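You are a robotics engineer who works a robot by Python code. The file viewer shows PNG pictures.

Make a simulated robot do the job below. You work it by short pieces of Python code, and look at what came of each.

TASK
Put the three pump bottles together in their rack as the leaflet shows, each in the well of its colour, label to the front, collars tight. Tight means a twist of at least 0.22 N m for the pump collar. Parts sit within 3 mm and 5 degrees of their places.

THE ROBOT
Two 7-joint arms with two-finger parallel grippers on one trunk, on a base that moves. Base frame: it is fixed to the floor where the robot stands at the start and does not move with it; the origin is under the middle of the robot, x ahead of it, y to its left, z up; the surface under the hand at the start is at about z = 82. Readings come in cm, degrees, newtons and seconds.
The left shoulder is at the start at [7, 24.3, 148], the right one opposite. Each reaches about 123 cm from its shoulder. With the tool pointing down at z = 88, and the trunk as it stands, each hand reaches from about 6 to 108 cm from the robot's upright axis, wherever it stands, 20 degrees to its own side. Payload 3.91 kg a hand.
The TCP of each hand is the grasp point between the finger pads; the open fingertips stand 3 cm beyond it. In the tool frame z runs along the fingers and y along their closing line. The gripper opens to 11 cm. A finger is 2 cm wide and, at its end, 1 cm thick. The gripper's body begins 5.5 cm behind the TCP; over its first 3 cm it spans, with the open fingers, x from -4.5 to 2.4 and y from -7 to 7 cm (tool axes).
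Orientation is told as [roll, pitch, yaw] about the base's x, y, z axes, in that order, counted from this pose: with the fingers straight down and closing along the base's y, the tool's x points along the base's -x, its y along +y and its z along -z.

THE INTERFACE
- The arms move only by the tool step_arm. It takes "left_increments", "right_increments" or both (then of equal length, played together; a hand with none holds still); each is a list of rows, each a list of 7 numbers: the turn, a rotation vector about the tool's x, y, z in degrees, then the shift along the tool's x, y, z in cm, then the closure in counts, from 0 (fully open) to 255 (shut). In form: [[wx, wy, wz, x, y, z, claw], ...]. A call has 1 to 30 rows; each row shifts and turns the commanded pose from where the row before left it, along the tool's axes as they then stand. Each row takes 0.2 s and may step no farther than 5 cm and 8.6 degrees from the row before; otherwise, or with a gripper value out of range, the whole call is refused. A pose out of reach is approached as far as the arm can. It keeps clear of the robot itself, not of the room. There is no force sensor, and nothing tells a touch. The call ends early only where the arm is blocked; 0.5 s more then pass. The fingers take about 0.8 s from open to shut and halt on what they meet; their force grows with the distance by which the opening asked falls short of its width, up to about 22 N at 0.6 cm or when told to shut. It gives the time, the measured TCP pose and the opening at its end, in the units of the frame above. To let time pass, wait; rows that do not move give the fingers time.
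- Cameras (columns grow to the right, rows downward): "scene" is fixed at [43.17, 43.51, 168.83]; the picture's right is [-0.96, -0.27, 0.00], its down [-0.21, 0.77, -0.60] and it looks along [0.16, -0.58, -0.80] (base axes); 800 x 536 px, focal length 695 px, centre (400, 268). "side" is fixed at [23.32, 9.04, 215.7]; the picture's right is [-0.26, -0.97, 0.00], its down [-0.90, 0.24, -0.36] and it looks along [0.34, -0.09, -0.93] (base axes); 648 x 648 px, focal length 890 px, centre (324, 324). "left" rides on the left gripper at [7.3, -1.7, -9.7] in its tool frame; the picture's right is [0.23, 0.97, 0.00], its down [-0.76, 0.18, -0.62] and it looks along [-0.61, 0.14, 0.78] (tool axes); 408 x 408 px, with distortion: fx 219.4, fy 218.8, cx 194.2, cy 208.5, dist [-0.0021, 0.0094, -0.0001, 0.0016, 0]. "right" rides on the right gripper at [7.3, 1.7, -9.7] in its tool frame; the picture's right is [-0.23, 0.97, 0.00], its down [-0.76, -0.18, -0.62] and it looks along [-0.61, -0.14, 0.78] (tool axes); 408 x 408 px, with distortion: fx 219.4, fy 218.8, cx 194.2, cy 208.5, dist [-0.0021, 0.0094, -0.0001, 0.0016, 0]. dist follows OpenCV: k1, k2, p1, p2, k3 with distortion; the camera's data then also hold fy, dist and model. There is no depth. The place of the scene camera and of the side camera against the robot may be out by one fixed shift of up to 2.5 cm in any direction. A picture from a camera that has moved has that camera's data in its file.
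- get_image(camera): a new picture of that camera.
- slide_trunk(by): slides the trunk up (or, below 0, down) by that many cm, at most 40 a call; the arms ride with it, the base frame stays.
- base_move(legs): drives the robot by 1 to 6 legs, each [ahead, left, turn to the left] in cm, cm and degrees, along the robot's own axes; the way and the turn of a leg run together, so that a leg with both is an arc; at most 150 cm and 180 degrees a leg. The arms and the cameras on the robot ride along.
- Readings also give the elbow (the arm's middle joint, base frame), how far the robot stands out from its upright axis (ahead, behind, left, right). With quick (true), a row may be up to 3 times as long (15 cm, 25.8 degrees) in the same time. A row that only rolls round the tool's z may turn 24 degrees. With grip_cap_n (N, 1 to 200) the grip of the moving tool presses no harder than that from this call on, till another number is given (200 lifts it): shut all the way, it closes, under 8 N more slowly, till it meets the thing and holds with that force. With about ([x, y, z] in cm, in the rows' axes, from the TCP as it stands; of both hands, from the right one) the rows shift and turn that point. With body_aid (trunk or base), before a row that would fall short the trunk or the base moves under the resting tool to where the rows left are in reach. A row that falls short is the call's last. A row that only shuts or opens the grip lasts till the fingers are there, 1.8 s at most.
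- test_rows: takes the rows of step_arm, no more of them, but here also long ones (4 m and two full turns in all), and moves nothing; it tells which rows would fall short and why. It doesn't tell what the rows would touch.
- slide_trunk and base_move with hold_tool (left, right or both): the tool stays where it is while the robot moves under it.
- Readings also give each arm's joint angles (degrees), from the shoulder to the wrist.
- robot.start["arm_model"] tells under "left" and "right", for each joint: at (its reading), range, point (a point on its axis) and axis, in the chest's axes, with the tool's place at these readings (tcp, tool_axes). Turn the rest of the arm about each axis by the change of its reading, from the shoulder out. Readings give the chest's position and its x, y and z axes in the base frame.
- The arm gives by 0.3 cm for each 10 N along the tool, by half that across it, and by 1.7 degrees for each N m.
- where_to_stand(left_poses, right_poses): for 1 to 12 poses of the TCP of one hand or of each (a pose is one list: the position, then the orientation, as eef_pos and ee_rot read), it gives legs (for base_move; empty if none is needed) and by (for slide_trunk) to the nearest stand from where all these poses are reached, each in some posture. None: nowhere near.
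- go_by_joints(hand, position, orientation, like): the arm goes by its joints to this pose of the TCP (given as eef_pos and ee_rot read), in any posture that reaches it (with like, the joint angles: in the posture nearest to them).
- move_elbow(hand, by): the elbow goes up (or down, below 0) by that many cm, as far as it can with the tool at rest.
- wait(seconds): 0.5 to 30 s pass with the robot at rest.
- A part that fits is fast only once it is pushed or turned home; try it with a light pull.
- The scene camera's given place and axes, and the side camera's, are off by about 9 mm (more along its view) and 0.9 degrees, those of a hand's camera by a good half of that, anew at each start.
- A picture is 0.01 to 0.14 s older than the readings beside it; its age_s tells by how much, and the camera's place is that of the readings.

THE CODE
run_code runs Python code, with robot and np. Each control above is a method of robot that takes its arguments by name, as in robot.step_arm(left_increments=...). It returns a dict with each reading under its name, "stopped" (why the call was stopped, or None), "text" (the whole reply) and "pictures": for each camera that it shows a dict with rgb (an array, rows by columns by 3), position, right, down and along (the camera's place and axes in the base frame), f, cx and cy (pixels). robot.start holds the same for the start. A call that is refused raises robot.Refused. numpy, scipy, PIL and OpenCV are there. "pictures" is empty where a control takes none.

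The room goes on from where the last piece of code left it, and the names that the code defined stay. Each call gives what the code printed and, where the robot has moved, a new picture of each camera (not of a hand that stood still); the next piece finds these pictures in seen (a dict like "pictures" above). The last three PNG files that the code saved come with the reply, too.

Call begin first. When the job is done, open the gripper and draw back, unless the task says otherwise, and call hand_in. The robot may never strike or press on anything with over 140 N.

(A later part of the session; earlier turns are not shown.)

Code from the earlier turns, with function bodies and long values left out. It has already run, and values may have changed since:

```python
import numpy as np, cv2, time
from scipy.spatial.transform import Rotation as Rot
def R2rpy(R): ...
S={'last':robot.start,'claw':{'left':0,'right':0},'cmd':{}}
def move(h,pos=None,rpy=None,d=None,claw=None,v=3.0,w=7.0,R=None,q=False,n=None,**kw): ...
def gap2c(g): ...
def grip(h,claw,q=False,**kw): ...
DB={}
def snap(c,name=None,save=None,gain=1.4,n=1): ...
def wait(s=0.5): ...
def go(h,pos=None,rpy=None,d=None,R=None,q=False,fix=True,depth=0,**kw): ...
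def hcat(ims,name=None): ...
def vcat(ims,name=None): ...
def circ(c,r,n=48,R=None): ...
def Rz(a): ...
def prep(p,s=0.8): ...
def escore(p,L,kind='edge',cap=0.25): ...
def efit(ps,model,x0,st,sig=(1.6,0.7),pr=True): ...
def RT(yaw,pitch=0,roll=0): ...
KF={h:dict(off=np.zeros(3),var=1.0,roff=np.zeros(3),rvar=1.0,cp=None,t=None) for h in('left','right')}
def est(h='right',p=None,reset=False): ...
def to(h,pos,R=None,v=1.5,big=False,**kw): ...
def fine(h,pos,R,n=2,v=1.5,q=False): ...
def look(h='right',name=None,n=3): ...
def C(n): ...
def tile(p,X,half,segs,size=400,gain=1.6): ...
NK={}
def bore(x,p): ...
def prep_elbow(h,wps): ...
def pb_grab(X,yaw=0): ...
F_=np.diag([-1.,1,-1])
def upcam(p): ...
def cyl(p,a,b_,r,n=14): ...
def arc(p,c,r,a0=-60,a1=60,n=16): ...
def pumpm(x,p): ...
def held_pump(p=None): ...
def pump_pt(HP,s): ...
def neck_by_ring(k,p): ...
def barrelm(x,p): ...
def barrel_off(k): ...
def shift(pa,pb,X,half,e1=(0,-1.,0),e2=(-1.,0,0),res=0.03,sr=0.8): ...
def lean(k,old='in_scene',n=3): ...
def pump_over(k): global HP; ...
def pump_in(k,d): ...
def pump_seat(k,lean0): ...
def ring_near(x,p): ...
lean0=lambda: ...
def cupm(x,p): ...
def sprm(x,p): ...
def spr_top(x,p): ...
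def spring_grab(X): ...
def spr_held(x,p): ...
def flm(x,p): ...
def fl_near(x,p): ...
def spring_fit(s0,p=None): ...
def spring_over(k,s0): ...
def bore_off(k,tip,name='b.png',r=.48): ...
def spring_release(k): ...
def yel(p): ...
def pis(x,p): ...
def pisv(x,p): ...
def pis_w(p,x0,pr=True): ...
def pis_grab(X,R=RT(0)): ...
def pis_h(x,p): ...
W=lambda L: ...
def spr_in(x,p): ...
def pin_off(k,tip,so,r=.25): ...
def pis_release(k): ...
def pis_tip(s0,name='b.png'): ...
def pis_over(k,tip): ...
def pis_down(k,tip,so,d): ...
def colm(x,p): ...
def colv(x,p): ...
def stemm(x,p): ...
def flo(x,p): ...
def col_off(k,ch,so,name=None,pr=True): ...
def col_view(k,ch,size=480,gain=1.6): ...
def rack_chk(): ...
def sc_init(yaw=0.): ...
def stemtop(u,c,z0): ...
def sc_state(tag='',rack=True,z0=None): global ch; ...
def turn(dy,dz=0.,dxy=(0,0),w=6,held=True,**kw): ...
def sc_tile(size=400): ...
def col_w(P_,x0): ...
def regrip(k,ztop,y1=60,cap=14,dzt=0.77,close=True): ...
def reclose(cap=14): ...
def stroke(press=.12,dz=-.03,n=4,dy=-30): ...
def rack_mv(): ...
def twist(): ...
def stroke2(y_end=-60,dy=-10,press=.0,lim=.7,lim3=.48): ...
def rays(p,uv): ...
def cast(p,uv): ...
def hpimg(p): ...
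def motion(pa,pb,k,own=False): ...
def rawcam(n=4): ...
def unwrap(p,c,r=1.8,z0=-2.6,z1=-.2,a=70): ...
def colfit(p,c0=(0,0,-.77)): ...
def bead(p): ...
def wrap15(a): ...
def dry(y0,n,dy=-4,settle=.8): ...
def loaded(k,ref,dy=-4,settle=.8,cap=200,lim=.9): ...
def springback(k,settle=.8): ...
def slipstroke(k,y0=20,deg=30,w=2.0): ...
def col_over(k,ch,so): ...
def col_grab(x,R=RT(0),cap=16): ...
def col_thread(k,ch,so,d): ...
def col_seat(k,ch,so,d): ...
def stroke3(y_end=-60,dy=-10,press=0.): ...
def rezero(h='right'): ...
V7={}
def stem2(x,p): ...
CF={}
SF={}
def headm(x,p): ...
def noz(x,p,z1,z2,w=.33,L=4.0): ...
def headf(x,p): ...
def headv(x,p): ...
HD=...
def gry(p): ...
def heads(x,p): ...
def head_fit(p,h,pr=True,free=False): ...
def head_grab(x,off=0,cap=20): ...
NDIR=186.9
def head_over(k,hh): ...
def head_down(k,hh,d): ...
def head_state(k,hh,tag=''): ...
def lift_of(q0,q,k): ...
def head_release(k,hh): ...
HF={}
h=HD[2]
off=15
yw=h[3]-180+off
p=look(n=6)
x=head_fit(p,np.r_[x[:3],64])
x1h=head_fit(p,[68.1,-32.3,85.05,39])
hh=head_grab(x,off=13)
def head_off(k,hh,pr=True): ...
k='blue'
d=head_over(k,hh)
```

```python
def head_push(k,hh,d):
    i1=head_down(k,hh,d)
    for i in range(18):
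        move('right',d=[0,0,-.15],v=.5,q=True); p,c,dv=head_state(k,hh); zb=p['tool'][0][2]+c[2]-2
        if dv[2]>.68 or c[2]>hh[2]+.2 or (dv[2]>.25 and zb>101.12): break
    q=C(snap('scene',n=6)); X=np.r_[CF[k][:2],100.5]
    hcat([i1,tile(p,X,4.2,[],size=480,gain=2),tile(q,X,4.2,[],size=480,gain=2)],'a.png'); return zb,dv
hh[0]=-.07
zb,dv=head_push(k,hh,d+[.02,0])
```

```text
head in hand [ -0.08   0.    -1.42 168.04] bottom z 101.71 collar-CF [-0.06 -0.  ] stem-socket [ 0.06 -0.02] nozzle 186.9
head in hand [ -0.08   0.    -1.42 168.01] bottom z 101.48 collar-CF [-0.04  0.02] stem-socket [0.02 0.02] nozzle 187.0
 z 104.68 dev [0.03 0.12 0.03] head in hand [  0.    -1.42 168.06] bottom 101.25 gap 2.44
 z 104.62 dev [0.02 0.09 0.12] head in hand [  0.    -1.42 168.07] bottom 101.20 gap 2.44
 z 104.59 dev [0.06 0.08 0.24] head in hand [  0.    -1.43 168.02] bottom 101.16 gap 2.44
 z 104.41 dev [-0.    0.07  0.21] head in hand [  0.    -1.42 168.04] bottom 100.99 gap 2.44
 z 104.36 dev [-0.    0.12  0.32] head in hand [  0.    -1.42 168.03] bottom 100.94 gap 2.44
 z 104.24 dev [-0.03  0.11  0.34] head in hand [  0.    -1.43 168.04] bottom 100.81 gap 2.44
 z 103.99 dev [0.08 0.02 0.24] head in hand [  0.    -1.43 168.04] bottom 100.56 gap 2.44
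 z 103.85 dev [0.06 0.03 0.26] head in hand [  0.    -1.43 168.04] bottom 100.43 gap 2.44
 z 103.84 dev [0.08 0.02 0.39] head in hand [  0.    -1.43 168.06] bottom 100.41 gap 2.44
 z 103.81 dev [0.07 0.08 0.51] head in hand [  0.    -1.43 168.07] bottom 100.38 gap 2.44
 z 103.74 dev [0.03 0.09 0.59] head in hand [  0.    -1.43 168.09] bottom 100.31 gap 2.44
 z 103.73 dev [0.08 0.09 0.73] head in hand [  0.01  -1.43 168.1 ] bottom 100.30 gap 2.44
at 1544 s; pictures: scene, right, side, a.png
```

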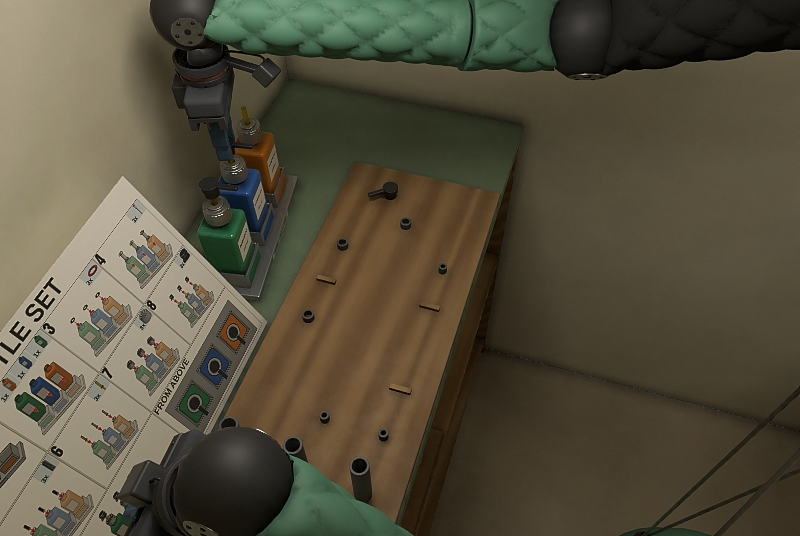

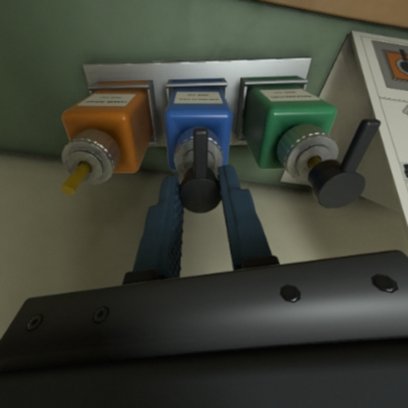

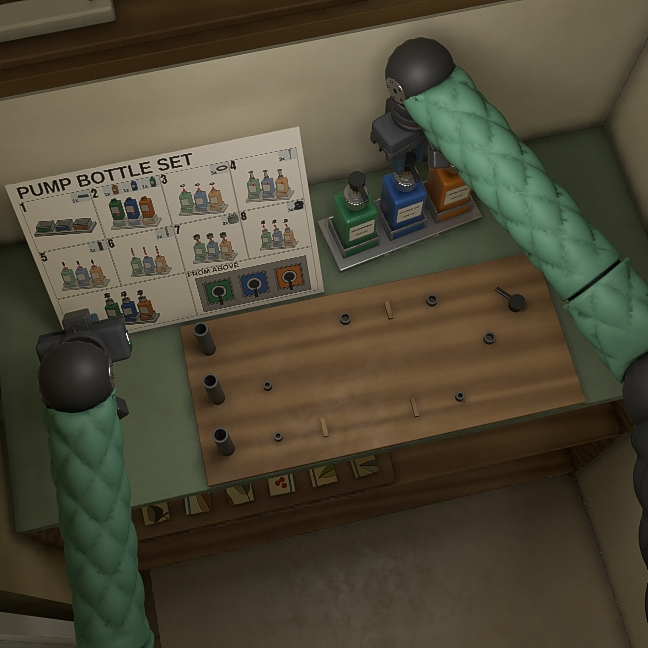

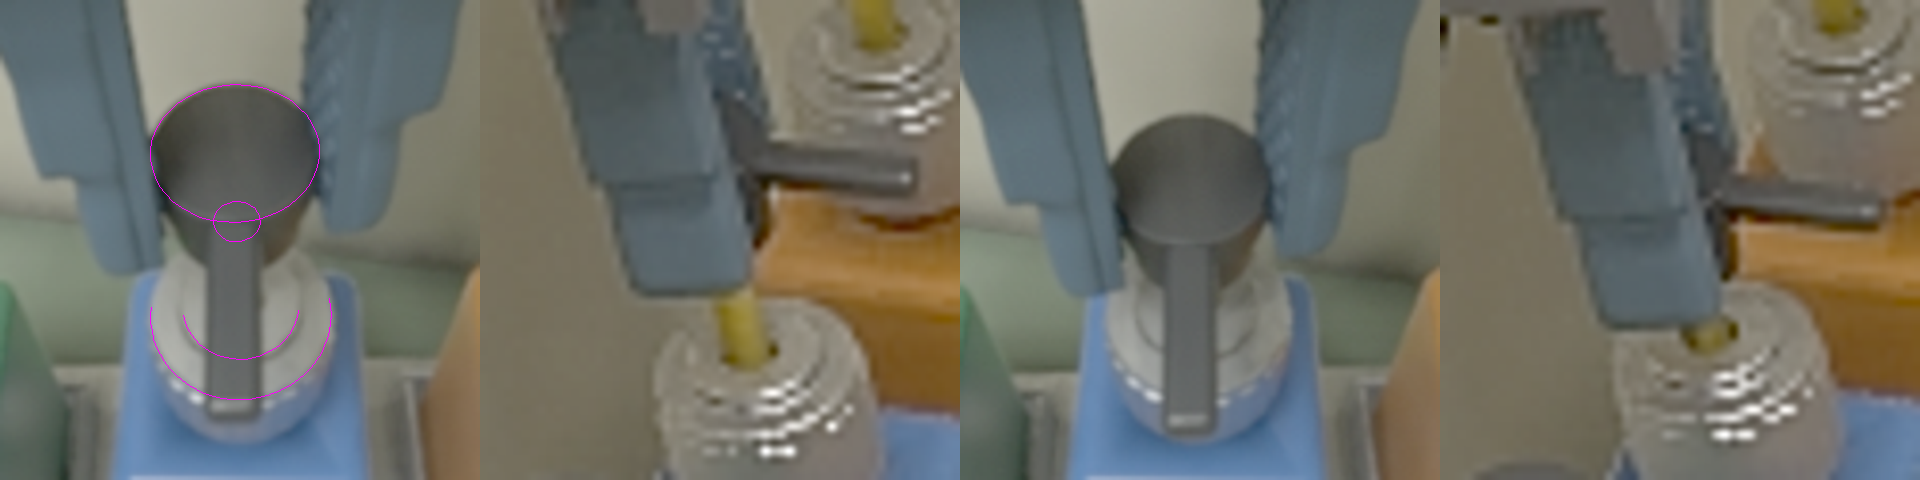

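```python
def head_pull(k,hh,dv):
    l0=lift_of(V7['sc'],C(snap('scene',n=3)),k); print('before',l0)
    move('right',d=[0,0,dv[2]],v=.4,q=True); head_state(k,hh)
    for i in range(4):
        move('right',d=[0,0,.15],v=.4,q=True); head_state(k,hh); l=lift_of(V7['sc'],C(snap('scene',n=3)),k); print('   bottle rise',l)
        if l[0]-l0[0]>.15: return True
    return False
ok=head_pull(k,hh,dv); print(ok)
if ok: HF[k]=head_release(k,hh)
```

```text
before (0.04, 0.94)
 z 103.75 dev [0.12 0.01 0.02] head in hand [  0.    -1.43 168.07] bottom 100.32 gap 2.44
 z 103.84 dev [ 0.05  0.04 -0.04] head in hand [  0.    -1.43 168.08] bottom 100.41 gap 2.44
   bottle rise (0.05, 0.94)
 z 103.95 dev [ 0.09  0.02 -0.08] head in hand [  0.    -1.43 168.1 ] bottom 100.52 gap 2.44
   bottle rise (0.09, 0.92)
 z 104.15 dev [-0.01 -0.03 -0.03] head in hand [  0.    -1.43 168.06] bottom 100.72 gap 2.44
   bottle rise (0.23, 0.86)
True
 z 103.94 dev [ 0.11  0.01 -0.08] head in hand [  0.    -1.43 168.08] bottom 100.52 gap 2.44
 z 103.83 dev [-0.04  0.02 -0.05] head in hand [  0.    -1.43 168.06] bottom 100.40 gap 2.44
 z 103.78 dev [-0.03 -0.    0.05] head in hand [  0.    -1.43 168.07] bottom 100.36 gap 2.44
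 z 103.86 dev [0.01 0.   0.28] head in hand [  0.    -1.43 168.05] bottom 100.43 gap 2.44
rise (0.11, 0.87)
[ 87.84 -18.61 102.28 187.06   0.36   1.26] score 2.051
head - stem [-0.45  0.22]
at 1554 s; pictures: scene, right, side, a.png
```

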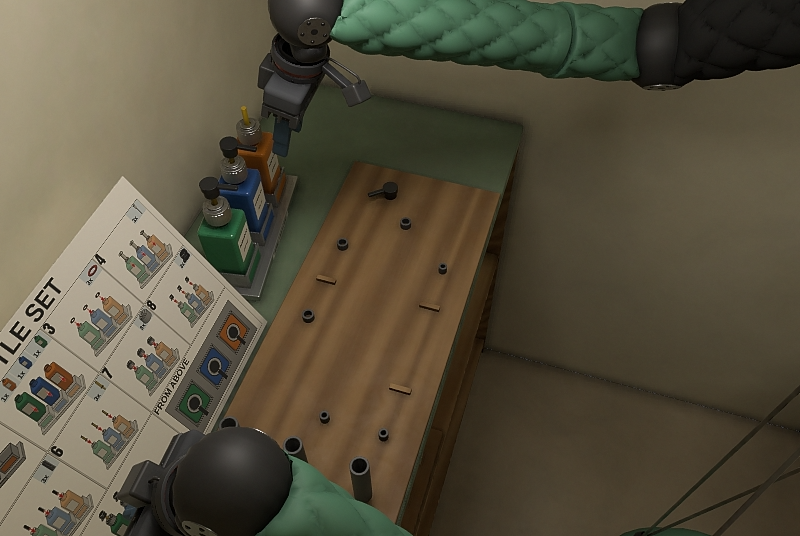

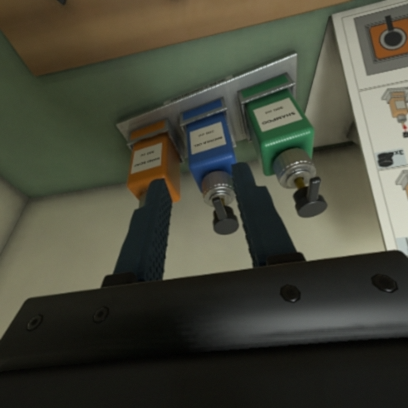

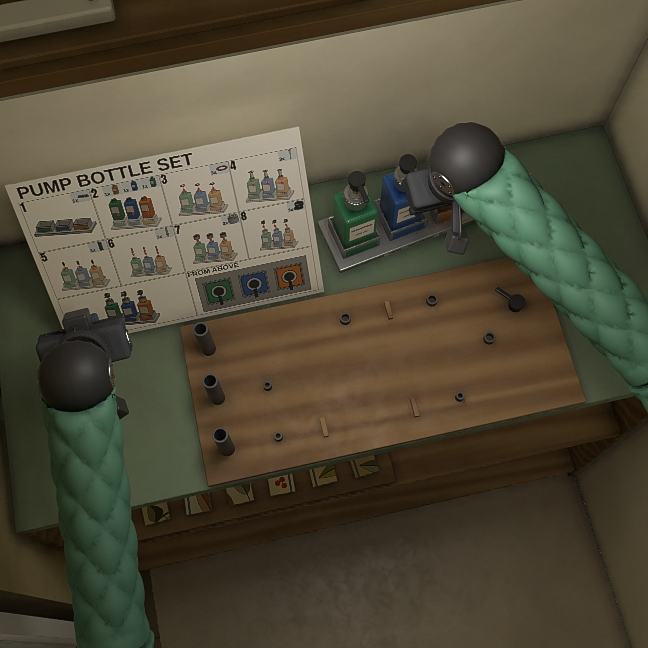

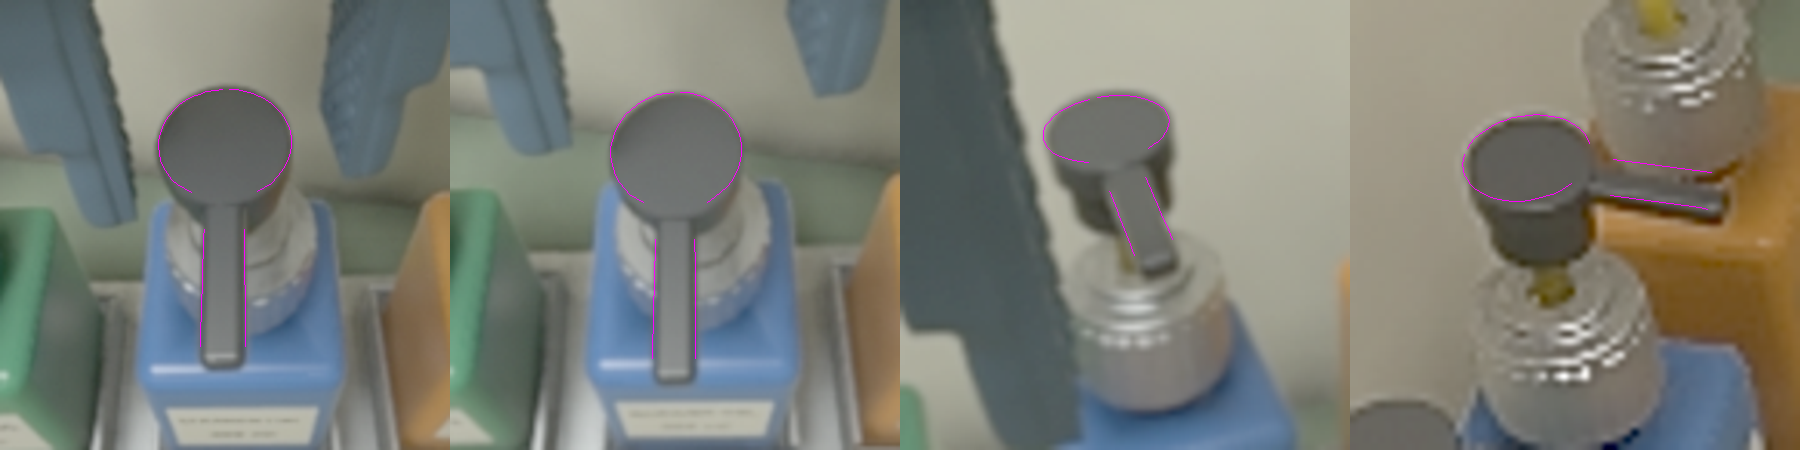

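```python
def headt(x,p):
    "top centre, nozzle yaw, lean toward x and y (deg)"
    Rm=Rot.from_rotvec([-x[5],x[4],0],degrees=True).as_matrix()@Rz(x[3]); c=np.array(x[:3]); W=lambda P_:c+np.array(P_)@Rm.T
    th=np.radians(np.linspace(28,332,44)); ring=W(1.26*np.c_[np.cos(th),np.sin(th),0*th])
    out=[(ring[:22],'edge'),(ring[22:],'edge')]+[(L,'edge') for L in cyl(p,W([1.7,0,-.31]),W([3.7,0,-.40]),.33,14)]
    v=(p['position']-c)@Rm; a=np.arctan2(v[1],v[0])+np.radians(np.linspace(-70,70,18))
    out.append((W(np.c_[1.08*np.cos(a),1.08*np.sin(a),0*a-1.97]),'edge'))
    out+=[(L,'edge') for L in cyl(p,W([0,0,-1.3]),W([0,0,-1.9]),1.08,5)]
    return out
def colo(x,p): return [(arc(p,np.array(x[:3])-[0,0,.3],1.78,-100,100,36),'edge'),(arc(p,x[:3],1.13,-80,80,24),'edge')]
def inspect_k(k,P_,name='a.png',size=360):
    c0=np.r_[CF[k][:2],98.32]; Q_=[];fs=[]
    for p in P_:
        qq=prep(dict(p),.7); best=None
        for dx,dy in((0,0),(.12,0),(-.12,0),(0,.12),(0,-.12)):
            f=efit([p],colo,c0+[dx,dy,0],[.04,.04,0],sig=(.9,.7),pr=False); sc=sum(escore(qq,L) for L,_ in colo(f,qq))-1.0*np.sum((f-c0)**2)
            if best is None or sc>best[0]: best=(sc,f)
        f=best[1]; fs.append((f-c0)[:2]); q=dict(p); q['position']=np.array(p['position'])-(f-c0); Q_.append(q)
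    best=None
    for o in([0,0],[-.35,0],[-.3,.25]):
        x=efit(Q_,headt,[c0[0]+o[0],c0[1]+o[1],102.27,NDIR,o[0]*12,o[1]*12],[.05,.05,.05,1,1,1],sig=(1.3,.7),pr=False); sc=sum(escore(prep(dict(q),.7),L) for q in Q_ for L,_ in headt(x,q))
        if best is None or sc>best[0]: best=(sc,x)
    x=best[1]; print(k,'collar shift per view',np.round(fs,2).tolist()); print('  head top - collar',x[:3]-c0,'nozzle',round(x[3],1),'lean x,y',x[4:6])
    im=hcat([tile(q,c0+[-.6,0,1.8],4.0,[L for L,_ in headt(x,q)+colo(c0,q)],size=size,gain=2) for q in Q_],name); return x,im
grip('right',gap2c(8),q=True); W_=[]
for pos,rpy in(([80,-15,103.5],[0,-35,0]),([82,-24,106],[0,-15,35]),([82,-9,106.5],[0,-15,-40])):
    go('right',pos,rpy,v=2.5,q=True); est(); W_.append(look(n=6))
go('right',[74,-19,103],[0,-15,0],v=2.5,q=True); W_+=[C(snap('scene',n=8)),C(snap('side',n=8))]
xb,i1=inspect_k('blue',W_); xg,i2=inspect_k('green',W_); vcat([i1,i2],'a.png')
```

```text
blue collar shift per view [[0.21, -0.09], [0.04, 0.13], [-0.0, -0.14], [-0.03, -0.19], [-0.01, 0.4]]
  head top - collar [-0.4   0.18  3.93] nozzle 187.7 lean x,y [-5.82  1.3 ]
green collar shift per view [[0.2, -0.06], [0.43, 0.01], [0.1, -0.22], [-0.04, -0.01], [-0.38, 0.16]]
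  head top - collar [-0.1  -0.07  3.96] nozzle 189.1 lean x,y [-1.92 -1.12]
at 1565 s; pictures: scene, right, side, a.png
```

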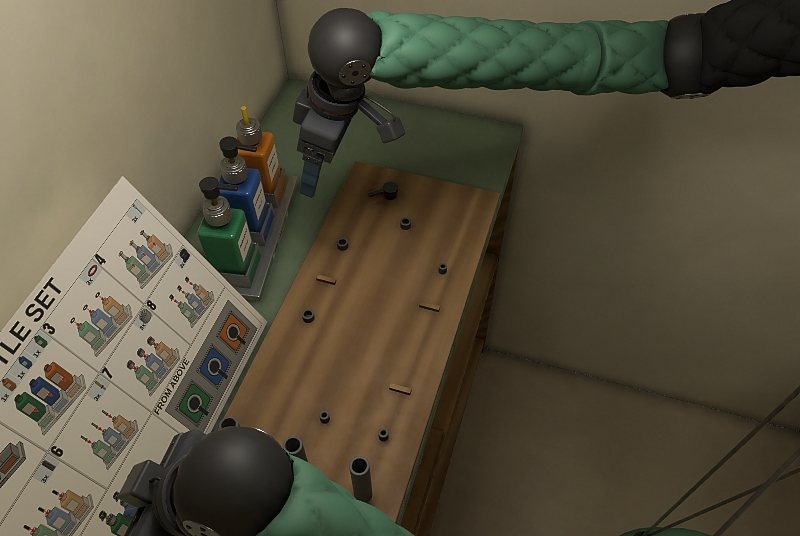

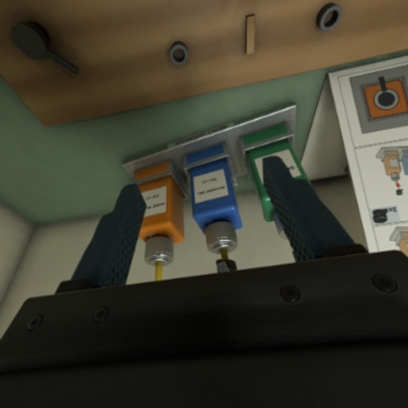

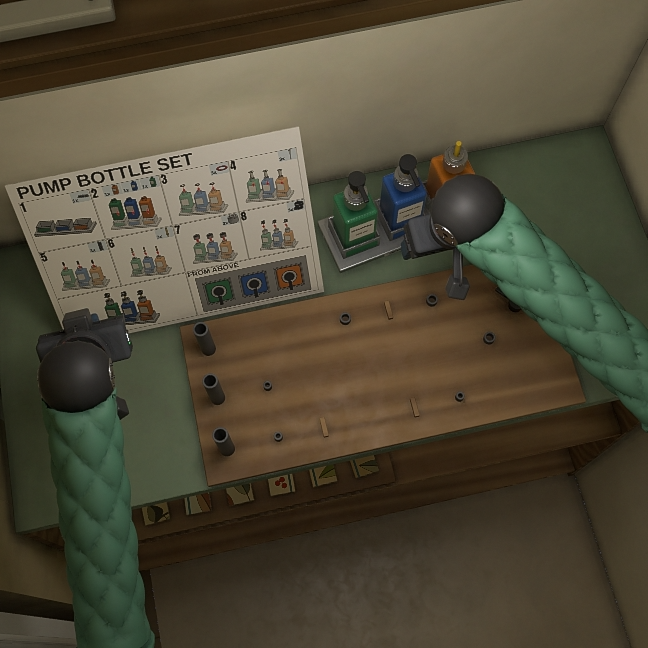

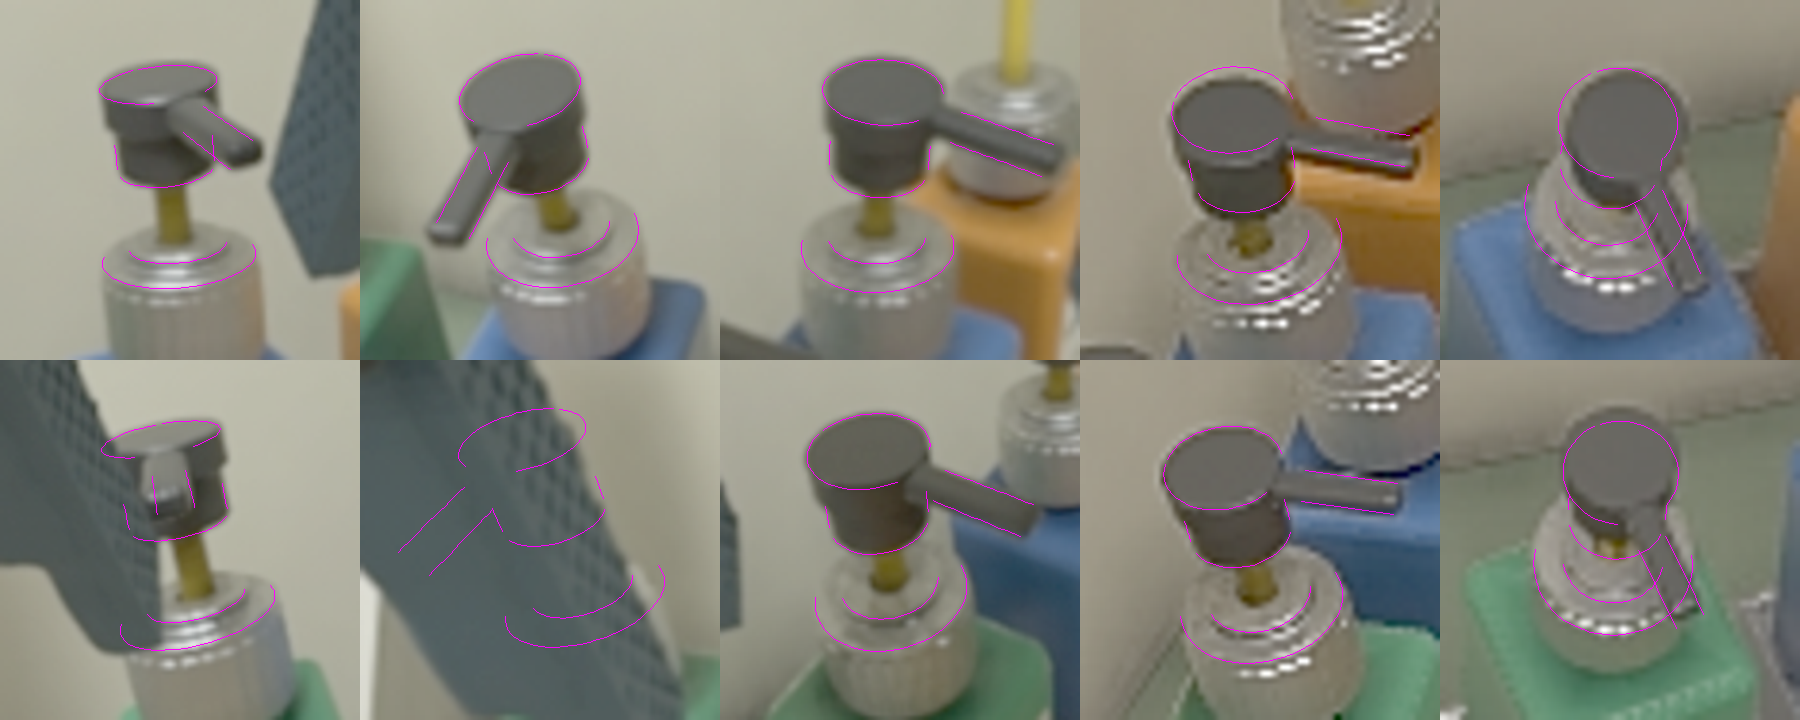

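```python
def lean(ax,ay): return Rot.from_rotvec([-ay,ax,0],degrees=True).as_matrix()
k='blue'; c0=np.r_[CF[k][:2],98.32]; grip('right',gap2c(4.0),q=True)
go('right',[c0[0]-7,c0[1],107.5],R=RT(7.5),v=2.5,q=True); est(); rezero()
L0=lean(-5.5,2.0); R0=L0@RT(7.5); top0=np.r_[xb[:2],102.25]
to('right',top0+L0@[0,0,4.5],R0,v=2,big=True); fine('right',top0+L0@[0,0,1.45],R0)
p=look(n=6); t,Rt=p['tool']; u=upcam(p); hh=efit([u],heads,[0,0,-1.45,180,.36,1.26],[.05,.05,0,1,0,0],sig=(1.4,.7))
f=efit([p],colo,c0,[.04,.04,0],sig=(.9,.7)); print('head top - collar',t+Rt@F_@hh[:3]-f)
hcat([tile(u,[-.8,0,-2.6],4,[L for L,_ in heads(hh,u)],size=600,gain=2),tile(p,c0+[0,0,2],4,[L for L,_ in colo(f,p)],size=600,gain=2)],'a.png')
```

```text
fine tool [ 87.72 -18.61 103.77] [ 0.02 -0.11 -0.07] err [-0.    0.01  0.07] [ 0.02 -0.11 -0.07] off [-0.1  -0.03  0.04] j [45, 28, -37, 78, 42, -99, 19] elb [ 40. -37. 116.]
[ -0.14  -0.06  -1.45 181.32   0.36   1.26] score 2.302
[ 88.21 -18.99  98.32] score 0.528
head top - collar [-0.48  0.26  3.99]
at 1570 s; pictures: scene, right, side, a.png
```

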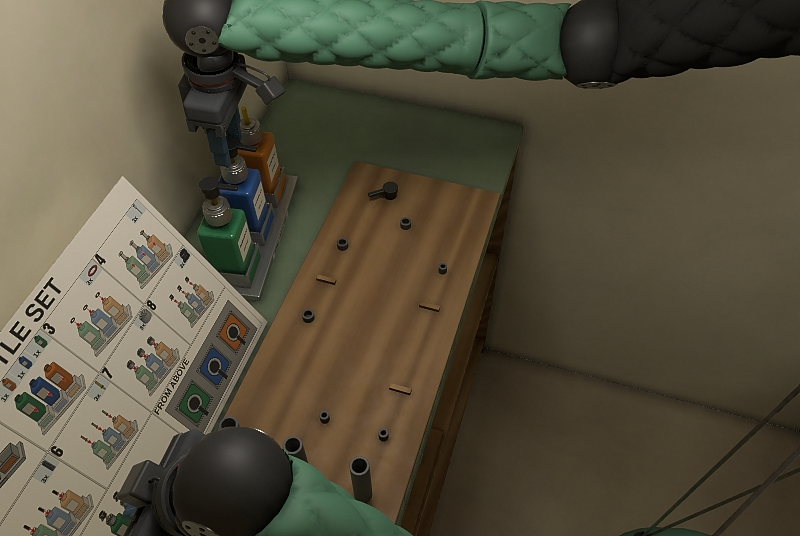

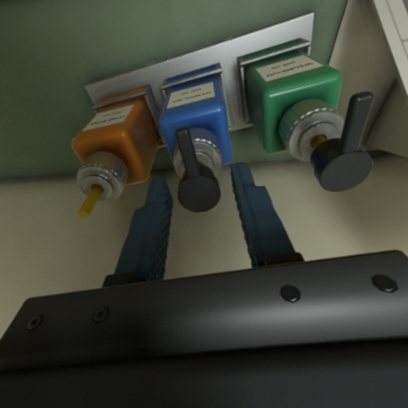

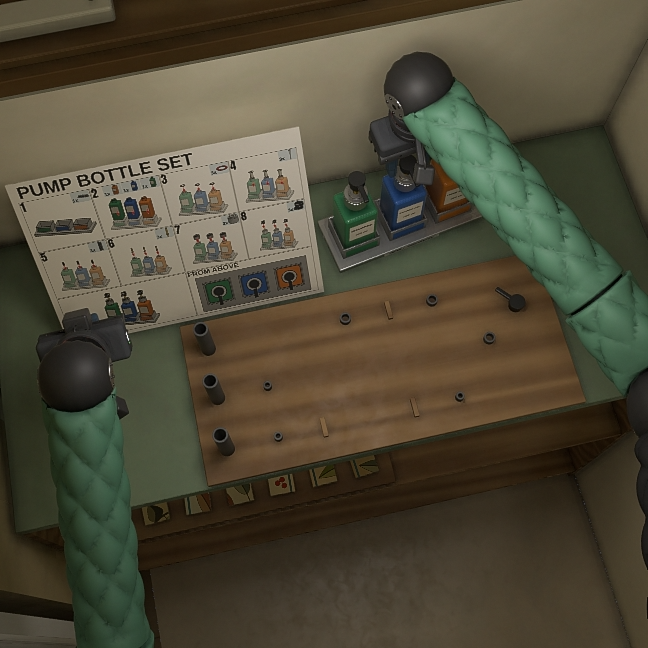

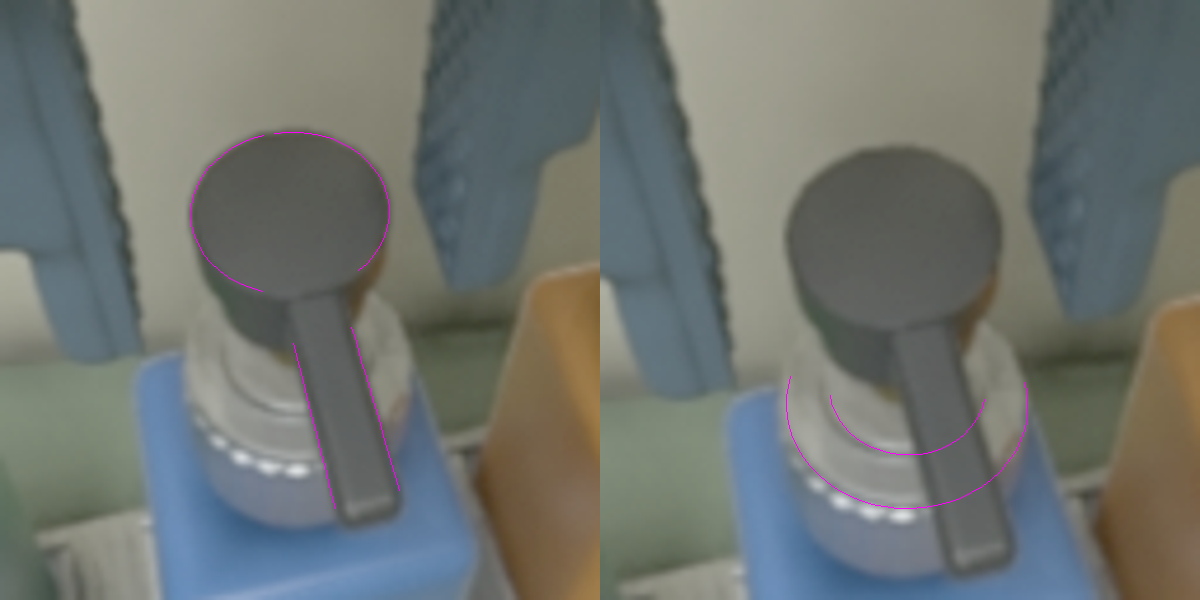

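```python
def head_rel(k,tag=''):
    p=rawcam(5); t,Rt=p['tool']; u=upcam(p); c0=np.r_[CF[k][:2],98.32]; best=None
    for o in(0,-.25,-.5,.25):
        h=efit([u],heads,[o,0,102.25-t[2],NDIR-R2rpy(Rt)[2],.36,1.26],[.05,.05,0,1,0,0],sig=(1.4,.7),pr=False); sc=sum(escore(prep(dict(u),.7),L) for L,_ in heads(h,u))
        if best is None or sc>best[0]: best=(sc,h)
    h=best[1]; f=efit([p],colo,c0,[.04,.04,0],sig=(.9,.7),pr=False); rel=t+Rt@F_@h[:3]-f
    print(tag,'head top - collar',rel[:2],'collar-CF',(f-c0)[:2],'in hand',h[:2],'nozzle',round(h[3]+R2rpy(Rt)[2],1),'gap',S['last']['right_finger_gap'],'z',round(t[2],2))
    return rel,tile(p,c0+[-.5,0,2.2],4,[L for L,_ in colo(f,p)]+[circ(t+Rt@F_@h[:3],1.26)],size=450,gain=2)
move('right',d=Rz(7.5)@[-.12,-.06,0],q=True); grip('right',gap2c(3.0),q=True); grip('right',255,q=True,grip_cap_n=3); wait(1.2); est()
r,i1=head_rel(k,'gripped')
t,Rt=est(); hp_=t+Rt@F_@np.array([0,0,-1.45]); R1=lean(1.0,0)@RT(6.0); tgt=hp_+[-r[0]+.1,-r[1],-.02]
kf=KF['right']; move('right',tgt-R1@F_@np.array([0,0,-1.45])-kf['off'],R=Rot.from_rotvec(-kf['roff'],degrees=True).as_matrix()@R1,n=6,q=True); wait(.5)
r,i2=head_rel(k,'upright'); hcat([i1,i2,tile(C(snap('scene',n=5)),c0+[-.5,0,2.2],4,[],size=450,gain=2)],'a.png')
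```

```text
gripped head top - collar [-0.63  0.15] collar-CF [0.08 0.04] in hand [-0.03 -0.02] nozzle 179.0 gap 2.56 z 103.78
upright head top - collar [0.18 0.08] collar-CF [0.04 0.  ] in hand [-0.01 -0.03] nozzle 185.7 gap 2.56 z 103.83
at 1576 s; pictures: scene, right, side, a.png
```

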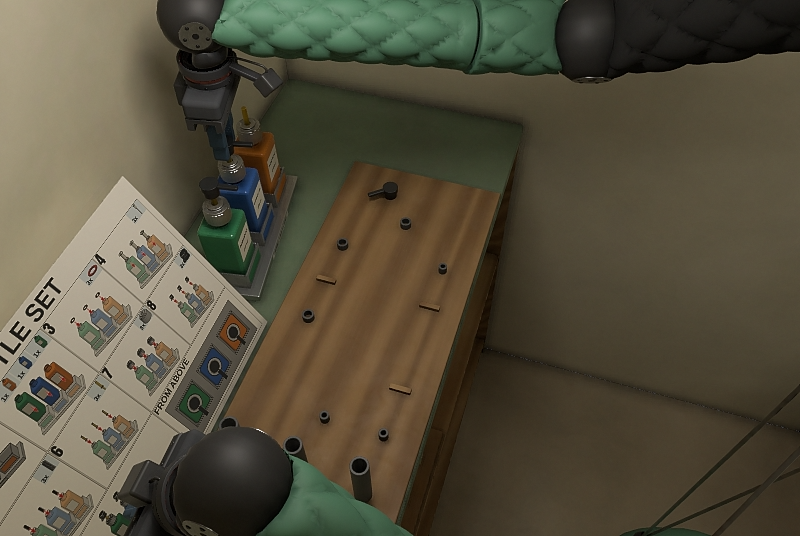

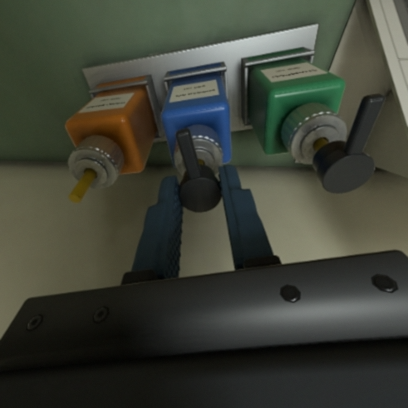

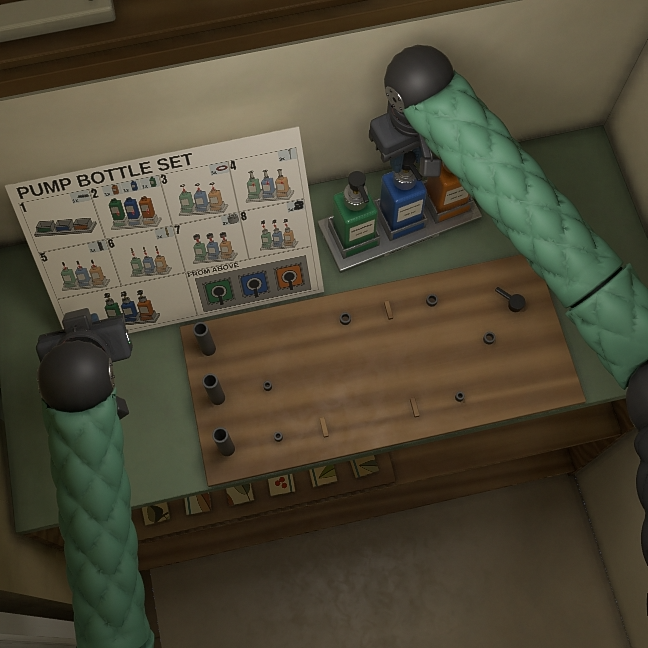

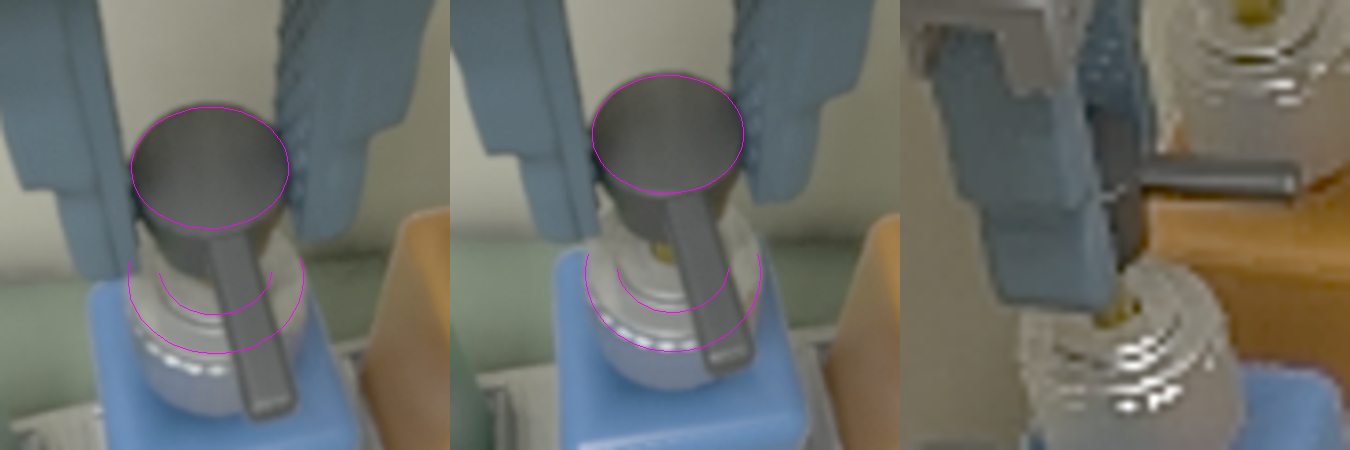

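```python
def bot_lean(k,ref=('c_sc','c_sd')):
    X=np.r_[NK[k][:2],93.0]+Rz(7.9)@[-2.4,0,0]; out=[]
    for cam,rn in zip(('scene','side'),ref):
        s,sc=shift(C(rn),C(snap(cam,n=4)),X,(2.9,1.6),e1=Rz(7.9)@[0,-1,0],e2=Rz(7.9)@[-1,0,0],sr=.8); out.append((np.round(s[:2],2).tolist(),sc))
    return out
print(bot_lean('blue'),bot_lean('green'))
move('right',d=[-.2,-.06,-.03],n=3,q=True); wait(.5); print(bot_lean('blue'))
r,i2=head_rel(k,'back'); hcat([i2,tile(C(snap('scene',n=5)),c0+[-.5,0,2.2],4,[],size=450,gain=2)],'a.png')
```

```text
[([0.3, -0.18], 0.88), ([0.31, -0.14], 0.88)] [([0.04, -0.09], 0.91), ([0.02, -0.1], 0.92)]
[([0.18, -0.13], 0.88), ([0.17, -0.14], 0.87)]
back head top - collar [0.26 0.07] collar-CF [-0.15 -0.06] in hand [-0.01 -0.03] nozzle 185.9 gap 2.56 z 103.83
at 1577 s; pictures: scene, side, a.png
```

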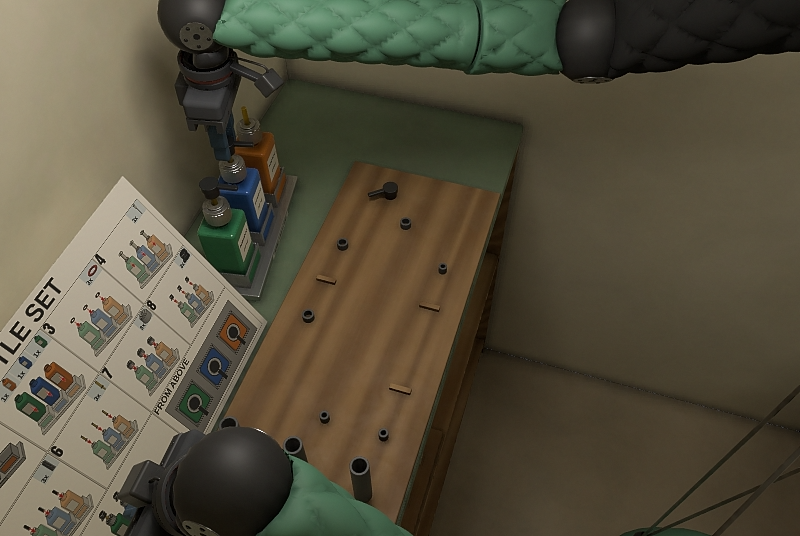

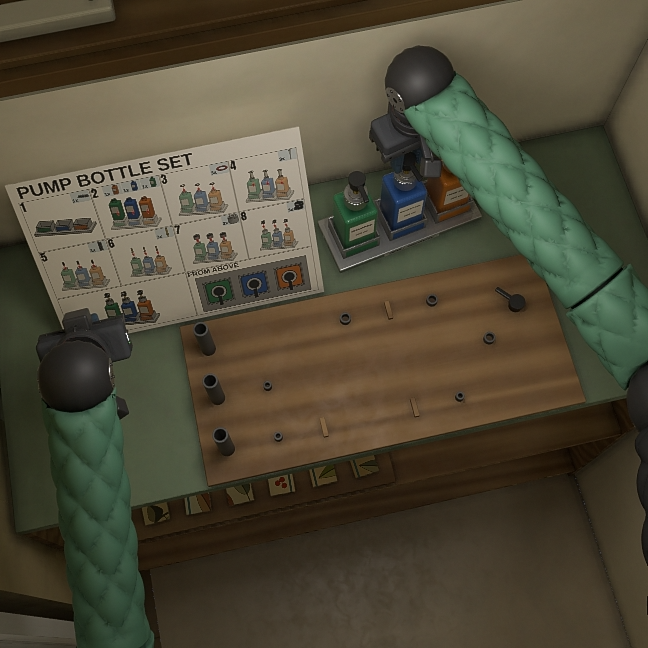

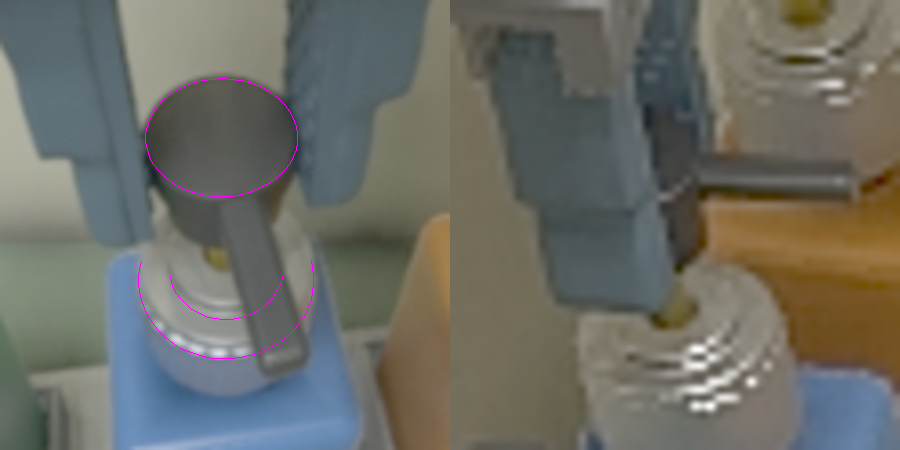

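```python
DB['f_sc']=dict(W_[3],done=True); DB['f_sd']=dict(W_[4],done=True)
print('now vs free',bot_lean('blue',('f_sc','f_sd')))
X=np.r_[NK[k][:2],93.0]+Rz(7.9)@[-2.4,0,0]
for a,b in(('c_sc','f_sc'),('c_sd','f_sd')): print(shift(C(a),C(b),X,(2.9,1.6),e1=Rz(7.9)@[0,-1,0],e2=Rz(7.9)@[-1,0,0],sr=.8))
```

```text
now vs free [([0.16, -0.17], 0.9), ([0.15, -0.12], 0.91)]
(array([ 0.02, -0.03,  0.  ]), 0.93)
(array([ 0.01, -0.01,  0.  ]), 0.91)
at 1577 s; pictures: none, as the robot has not moved
```

```python
for i in range(3):
    b=np.mean([o[0] for o in bot_lean('blue',('f_sc','f_sd'))],0)
    if np.abs(b).max()<.035: break
    move('right',d=[*np.clip(-1.3*b,-.15,.15),-.01],n=3,q=True); wait(.5); print(b,'->',bot_lean('blue',('f_sc','f_sd')),rawcam(1)['tool'][0])
r,i2=head_rel(k,'flat'); hcat([i2,tile(C(snap('scene',n=5)),c0+[-.5,0,2.2],4,[],size=450,gain=2)],'a.png')
```

```text
[ 0.15 -0.15] -> [([0.02, -0.08], 0.91), ([0.0, -0.09], 0.9)] [ 88.22 -18.63 103.8 ]
[ 0.01 -0.08] -> [([0.0, -0.02], 0.92), ([-0.0, -0.02], 0.92)] [ 88.17 -18.53 103.8 ]
flat head top - collar [-0.    0.22] collar-CF [-0.02  0.04] in hand [-0.02 -0.03] nozzle 186.0 gap 2.56 z 103.8
at 1579 s; pictures: scene, side, a.png
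```

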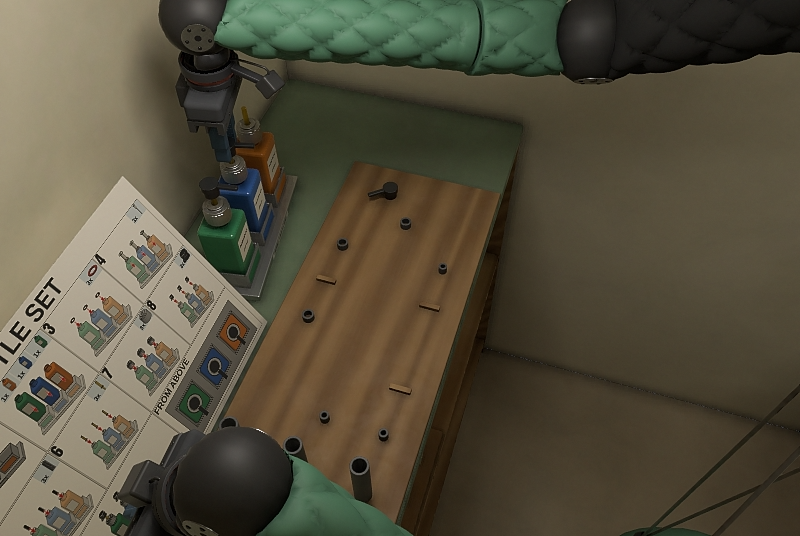

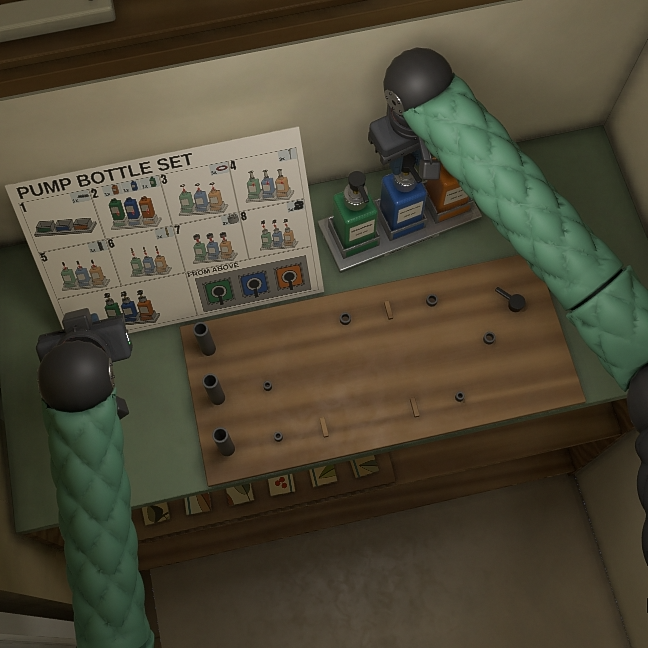

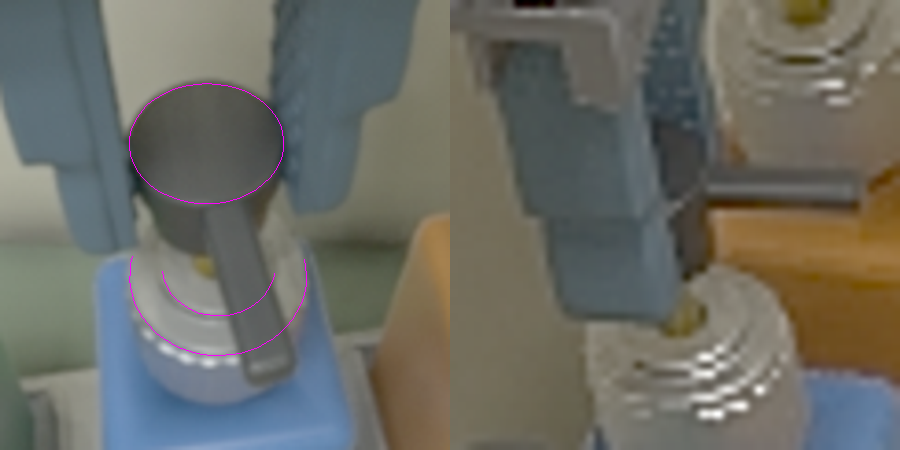

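```python
move('right',d=[.03,-.05,-.05],n=2,q=True); wait(.5)
grip('right',gap2c(2.9),q=True); wait(.5); r,i1=head_rel(k,'loose'); grip('right',gap2c(4.2),q=True); wait(1); r,i2=head_rel(k,'free'); print(bot_lean('blue',('f_sc','f_sd')))
move('right',d=[0,0,3.3],v=1,q=True); r,i3=head_rel(k,'above')
go('right',[79,-19,107],R=RT(0,-15),v=2.5,q=True); q=C(snap('scene',n=8))
hcat([i1,i2,i3,tile(q,c0+[-.5,4,2.2],7,[],size=450,gain=2)],'a.png')
```

```text
loose head top - collar [-0.45  0.17] collar-CF [-0.06 -0.04] in hand [-0.57 -0.04] nozzle 185.6 gap 3.01 z 103.64
free head top - collar [-0.44  0.15] collar-CF [-0.06 -0.04] in hand [-0.56 -0.1 ] nozzle 185.2 gap 4.21 z 103.65
[([0.01, -0.07], 0.91), ([-0.01, -0.08], 0.9)]
above head top - collar [-0.43  0.17] collar-CF [-0.08 -0.07] in hand [-0.69  0.08] nozzle 185.3 gap 4.21 z 106.97
at 1586 s; pictures: scene, right, side, a.png
```

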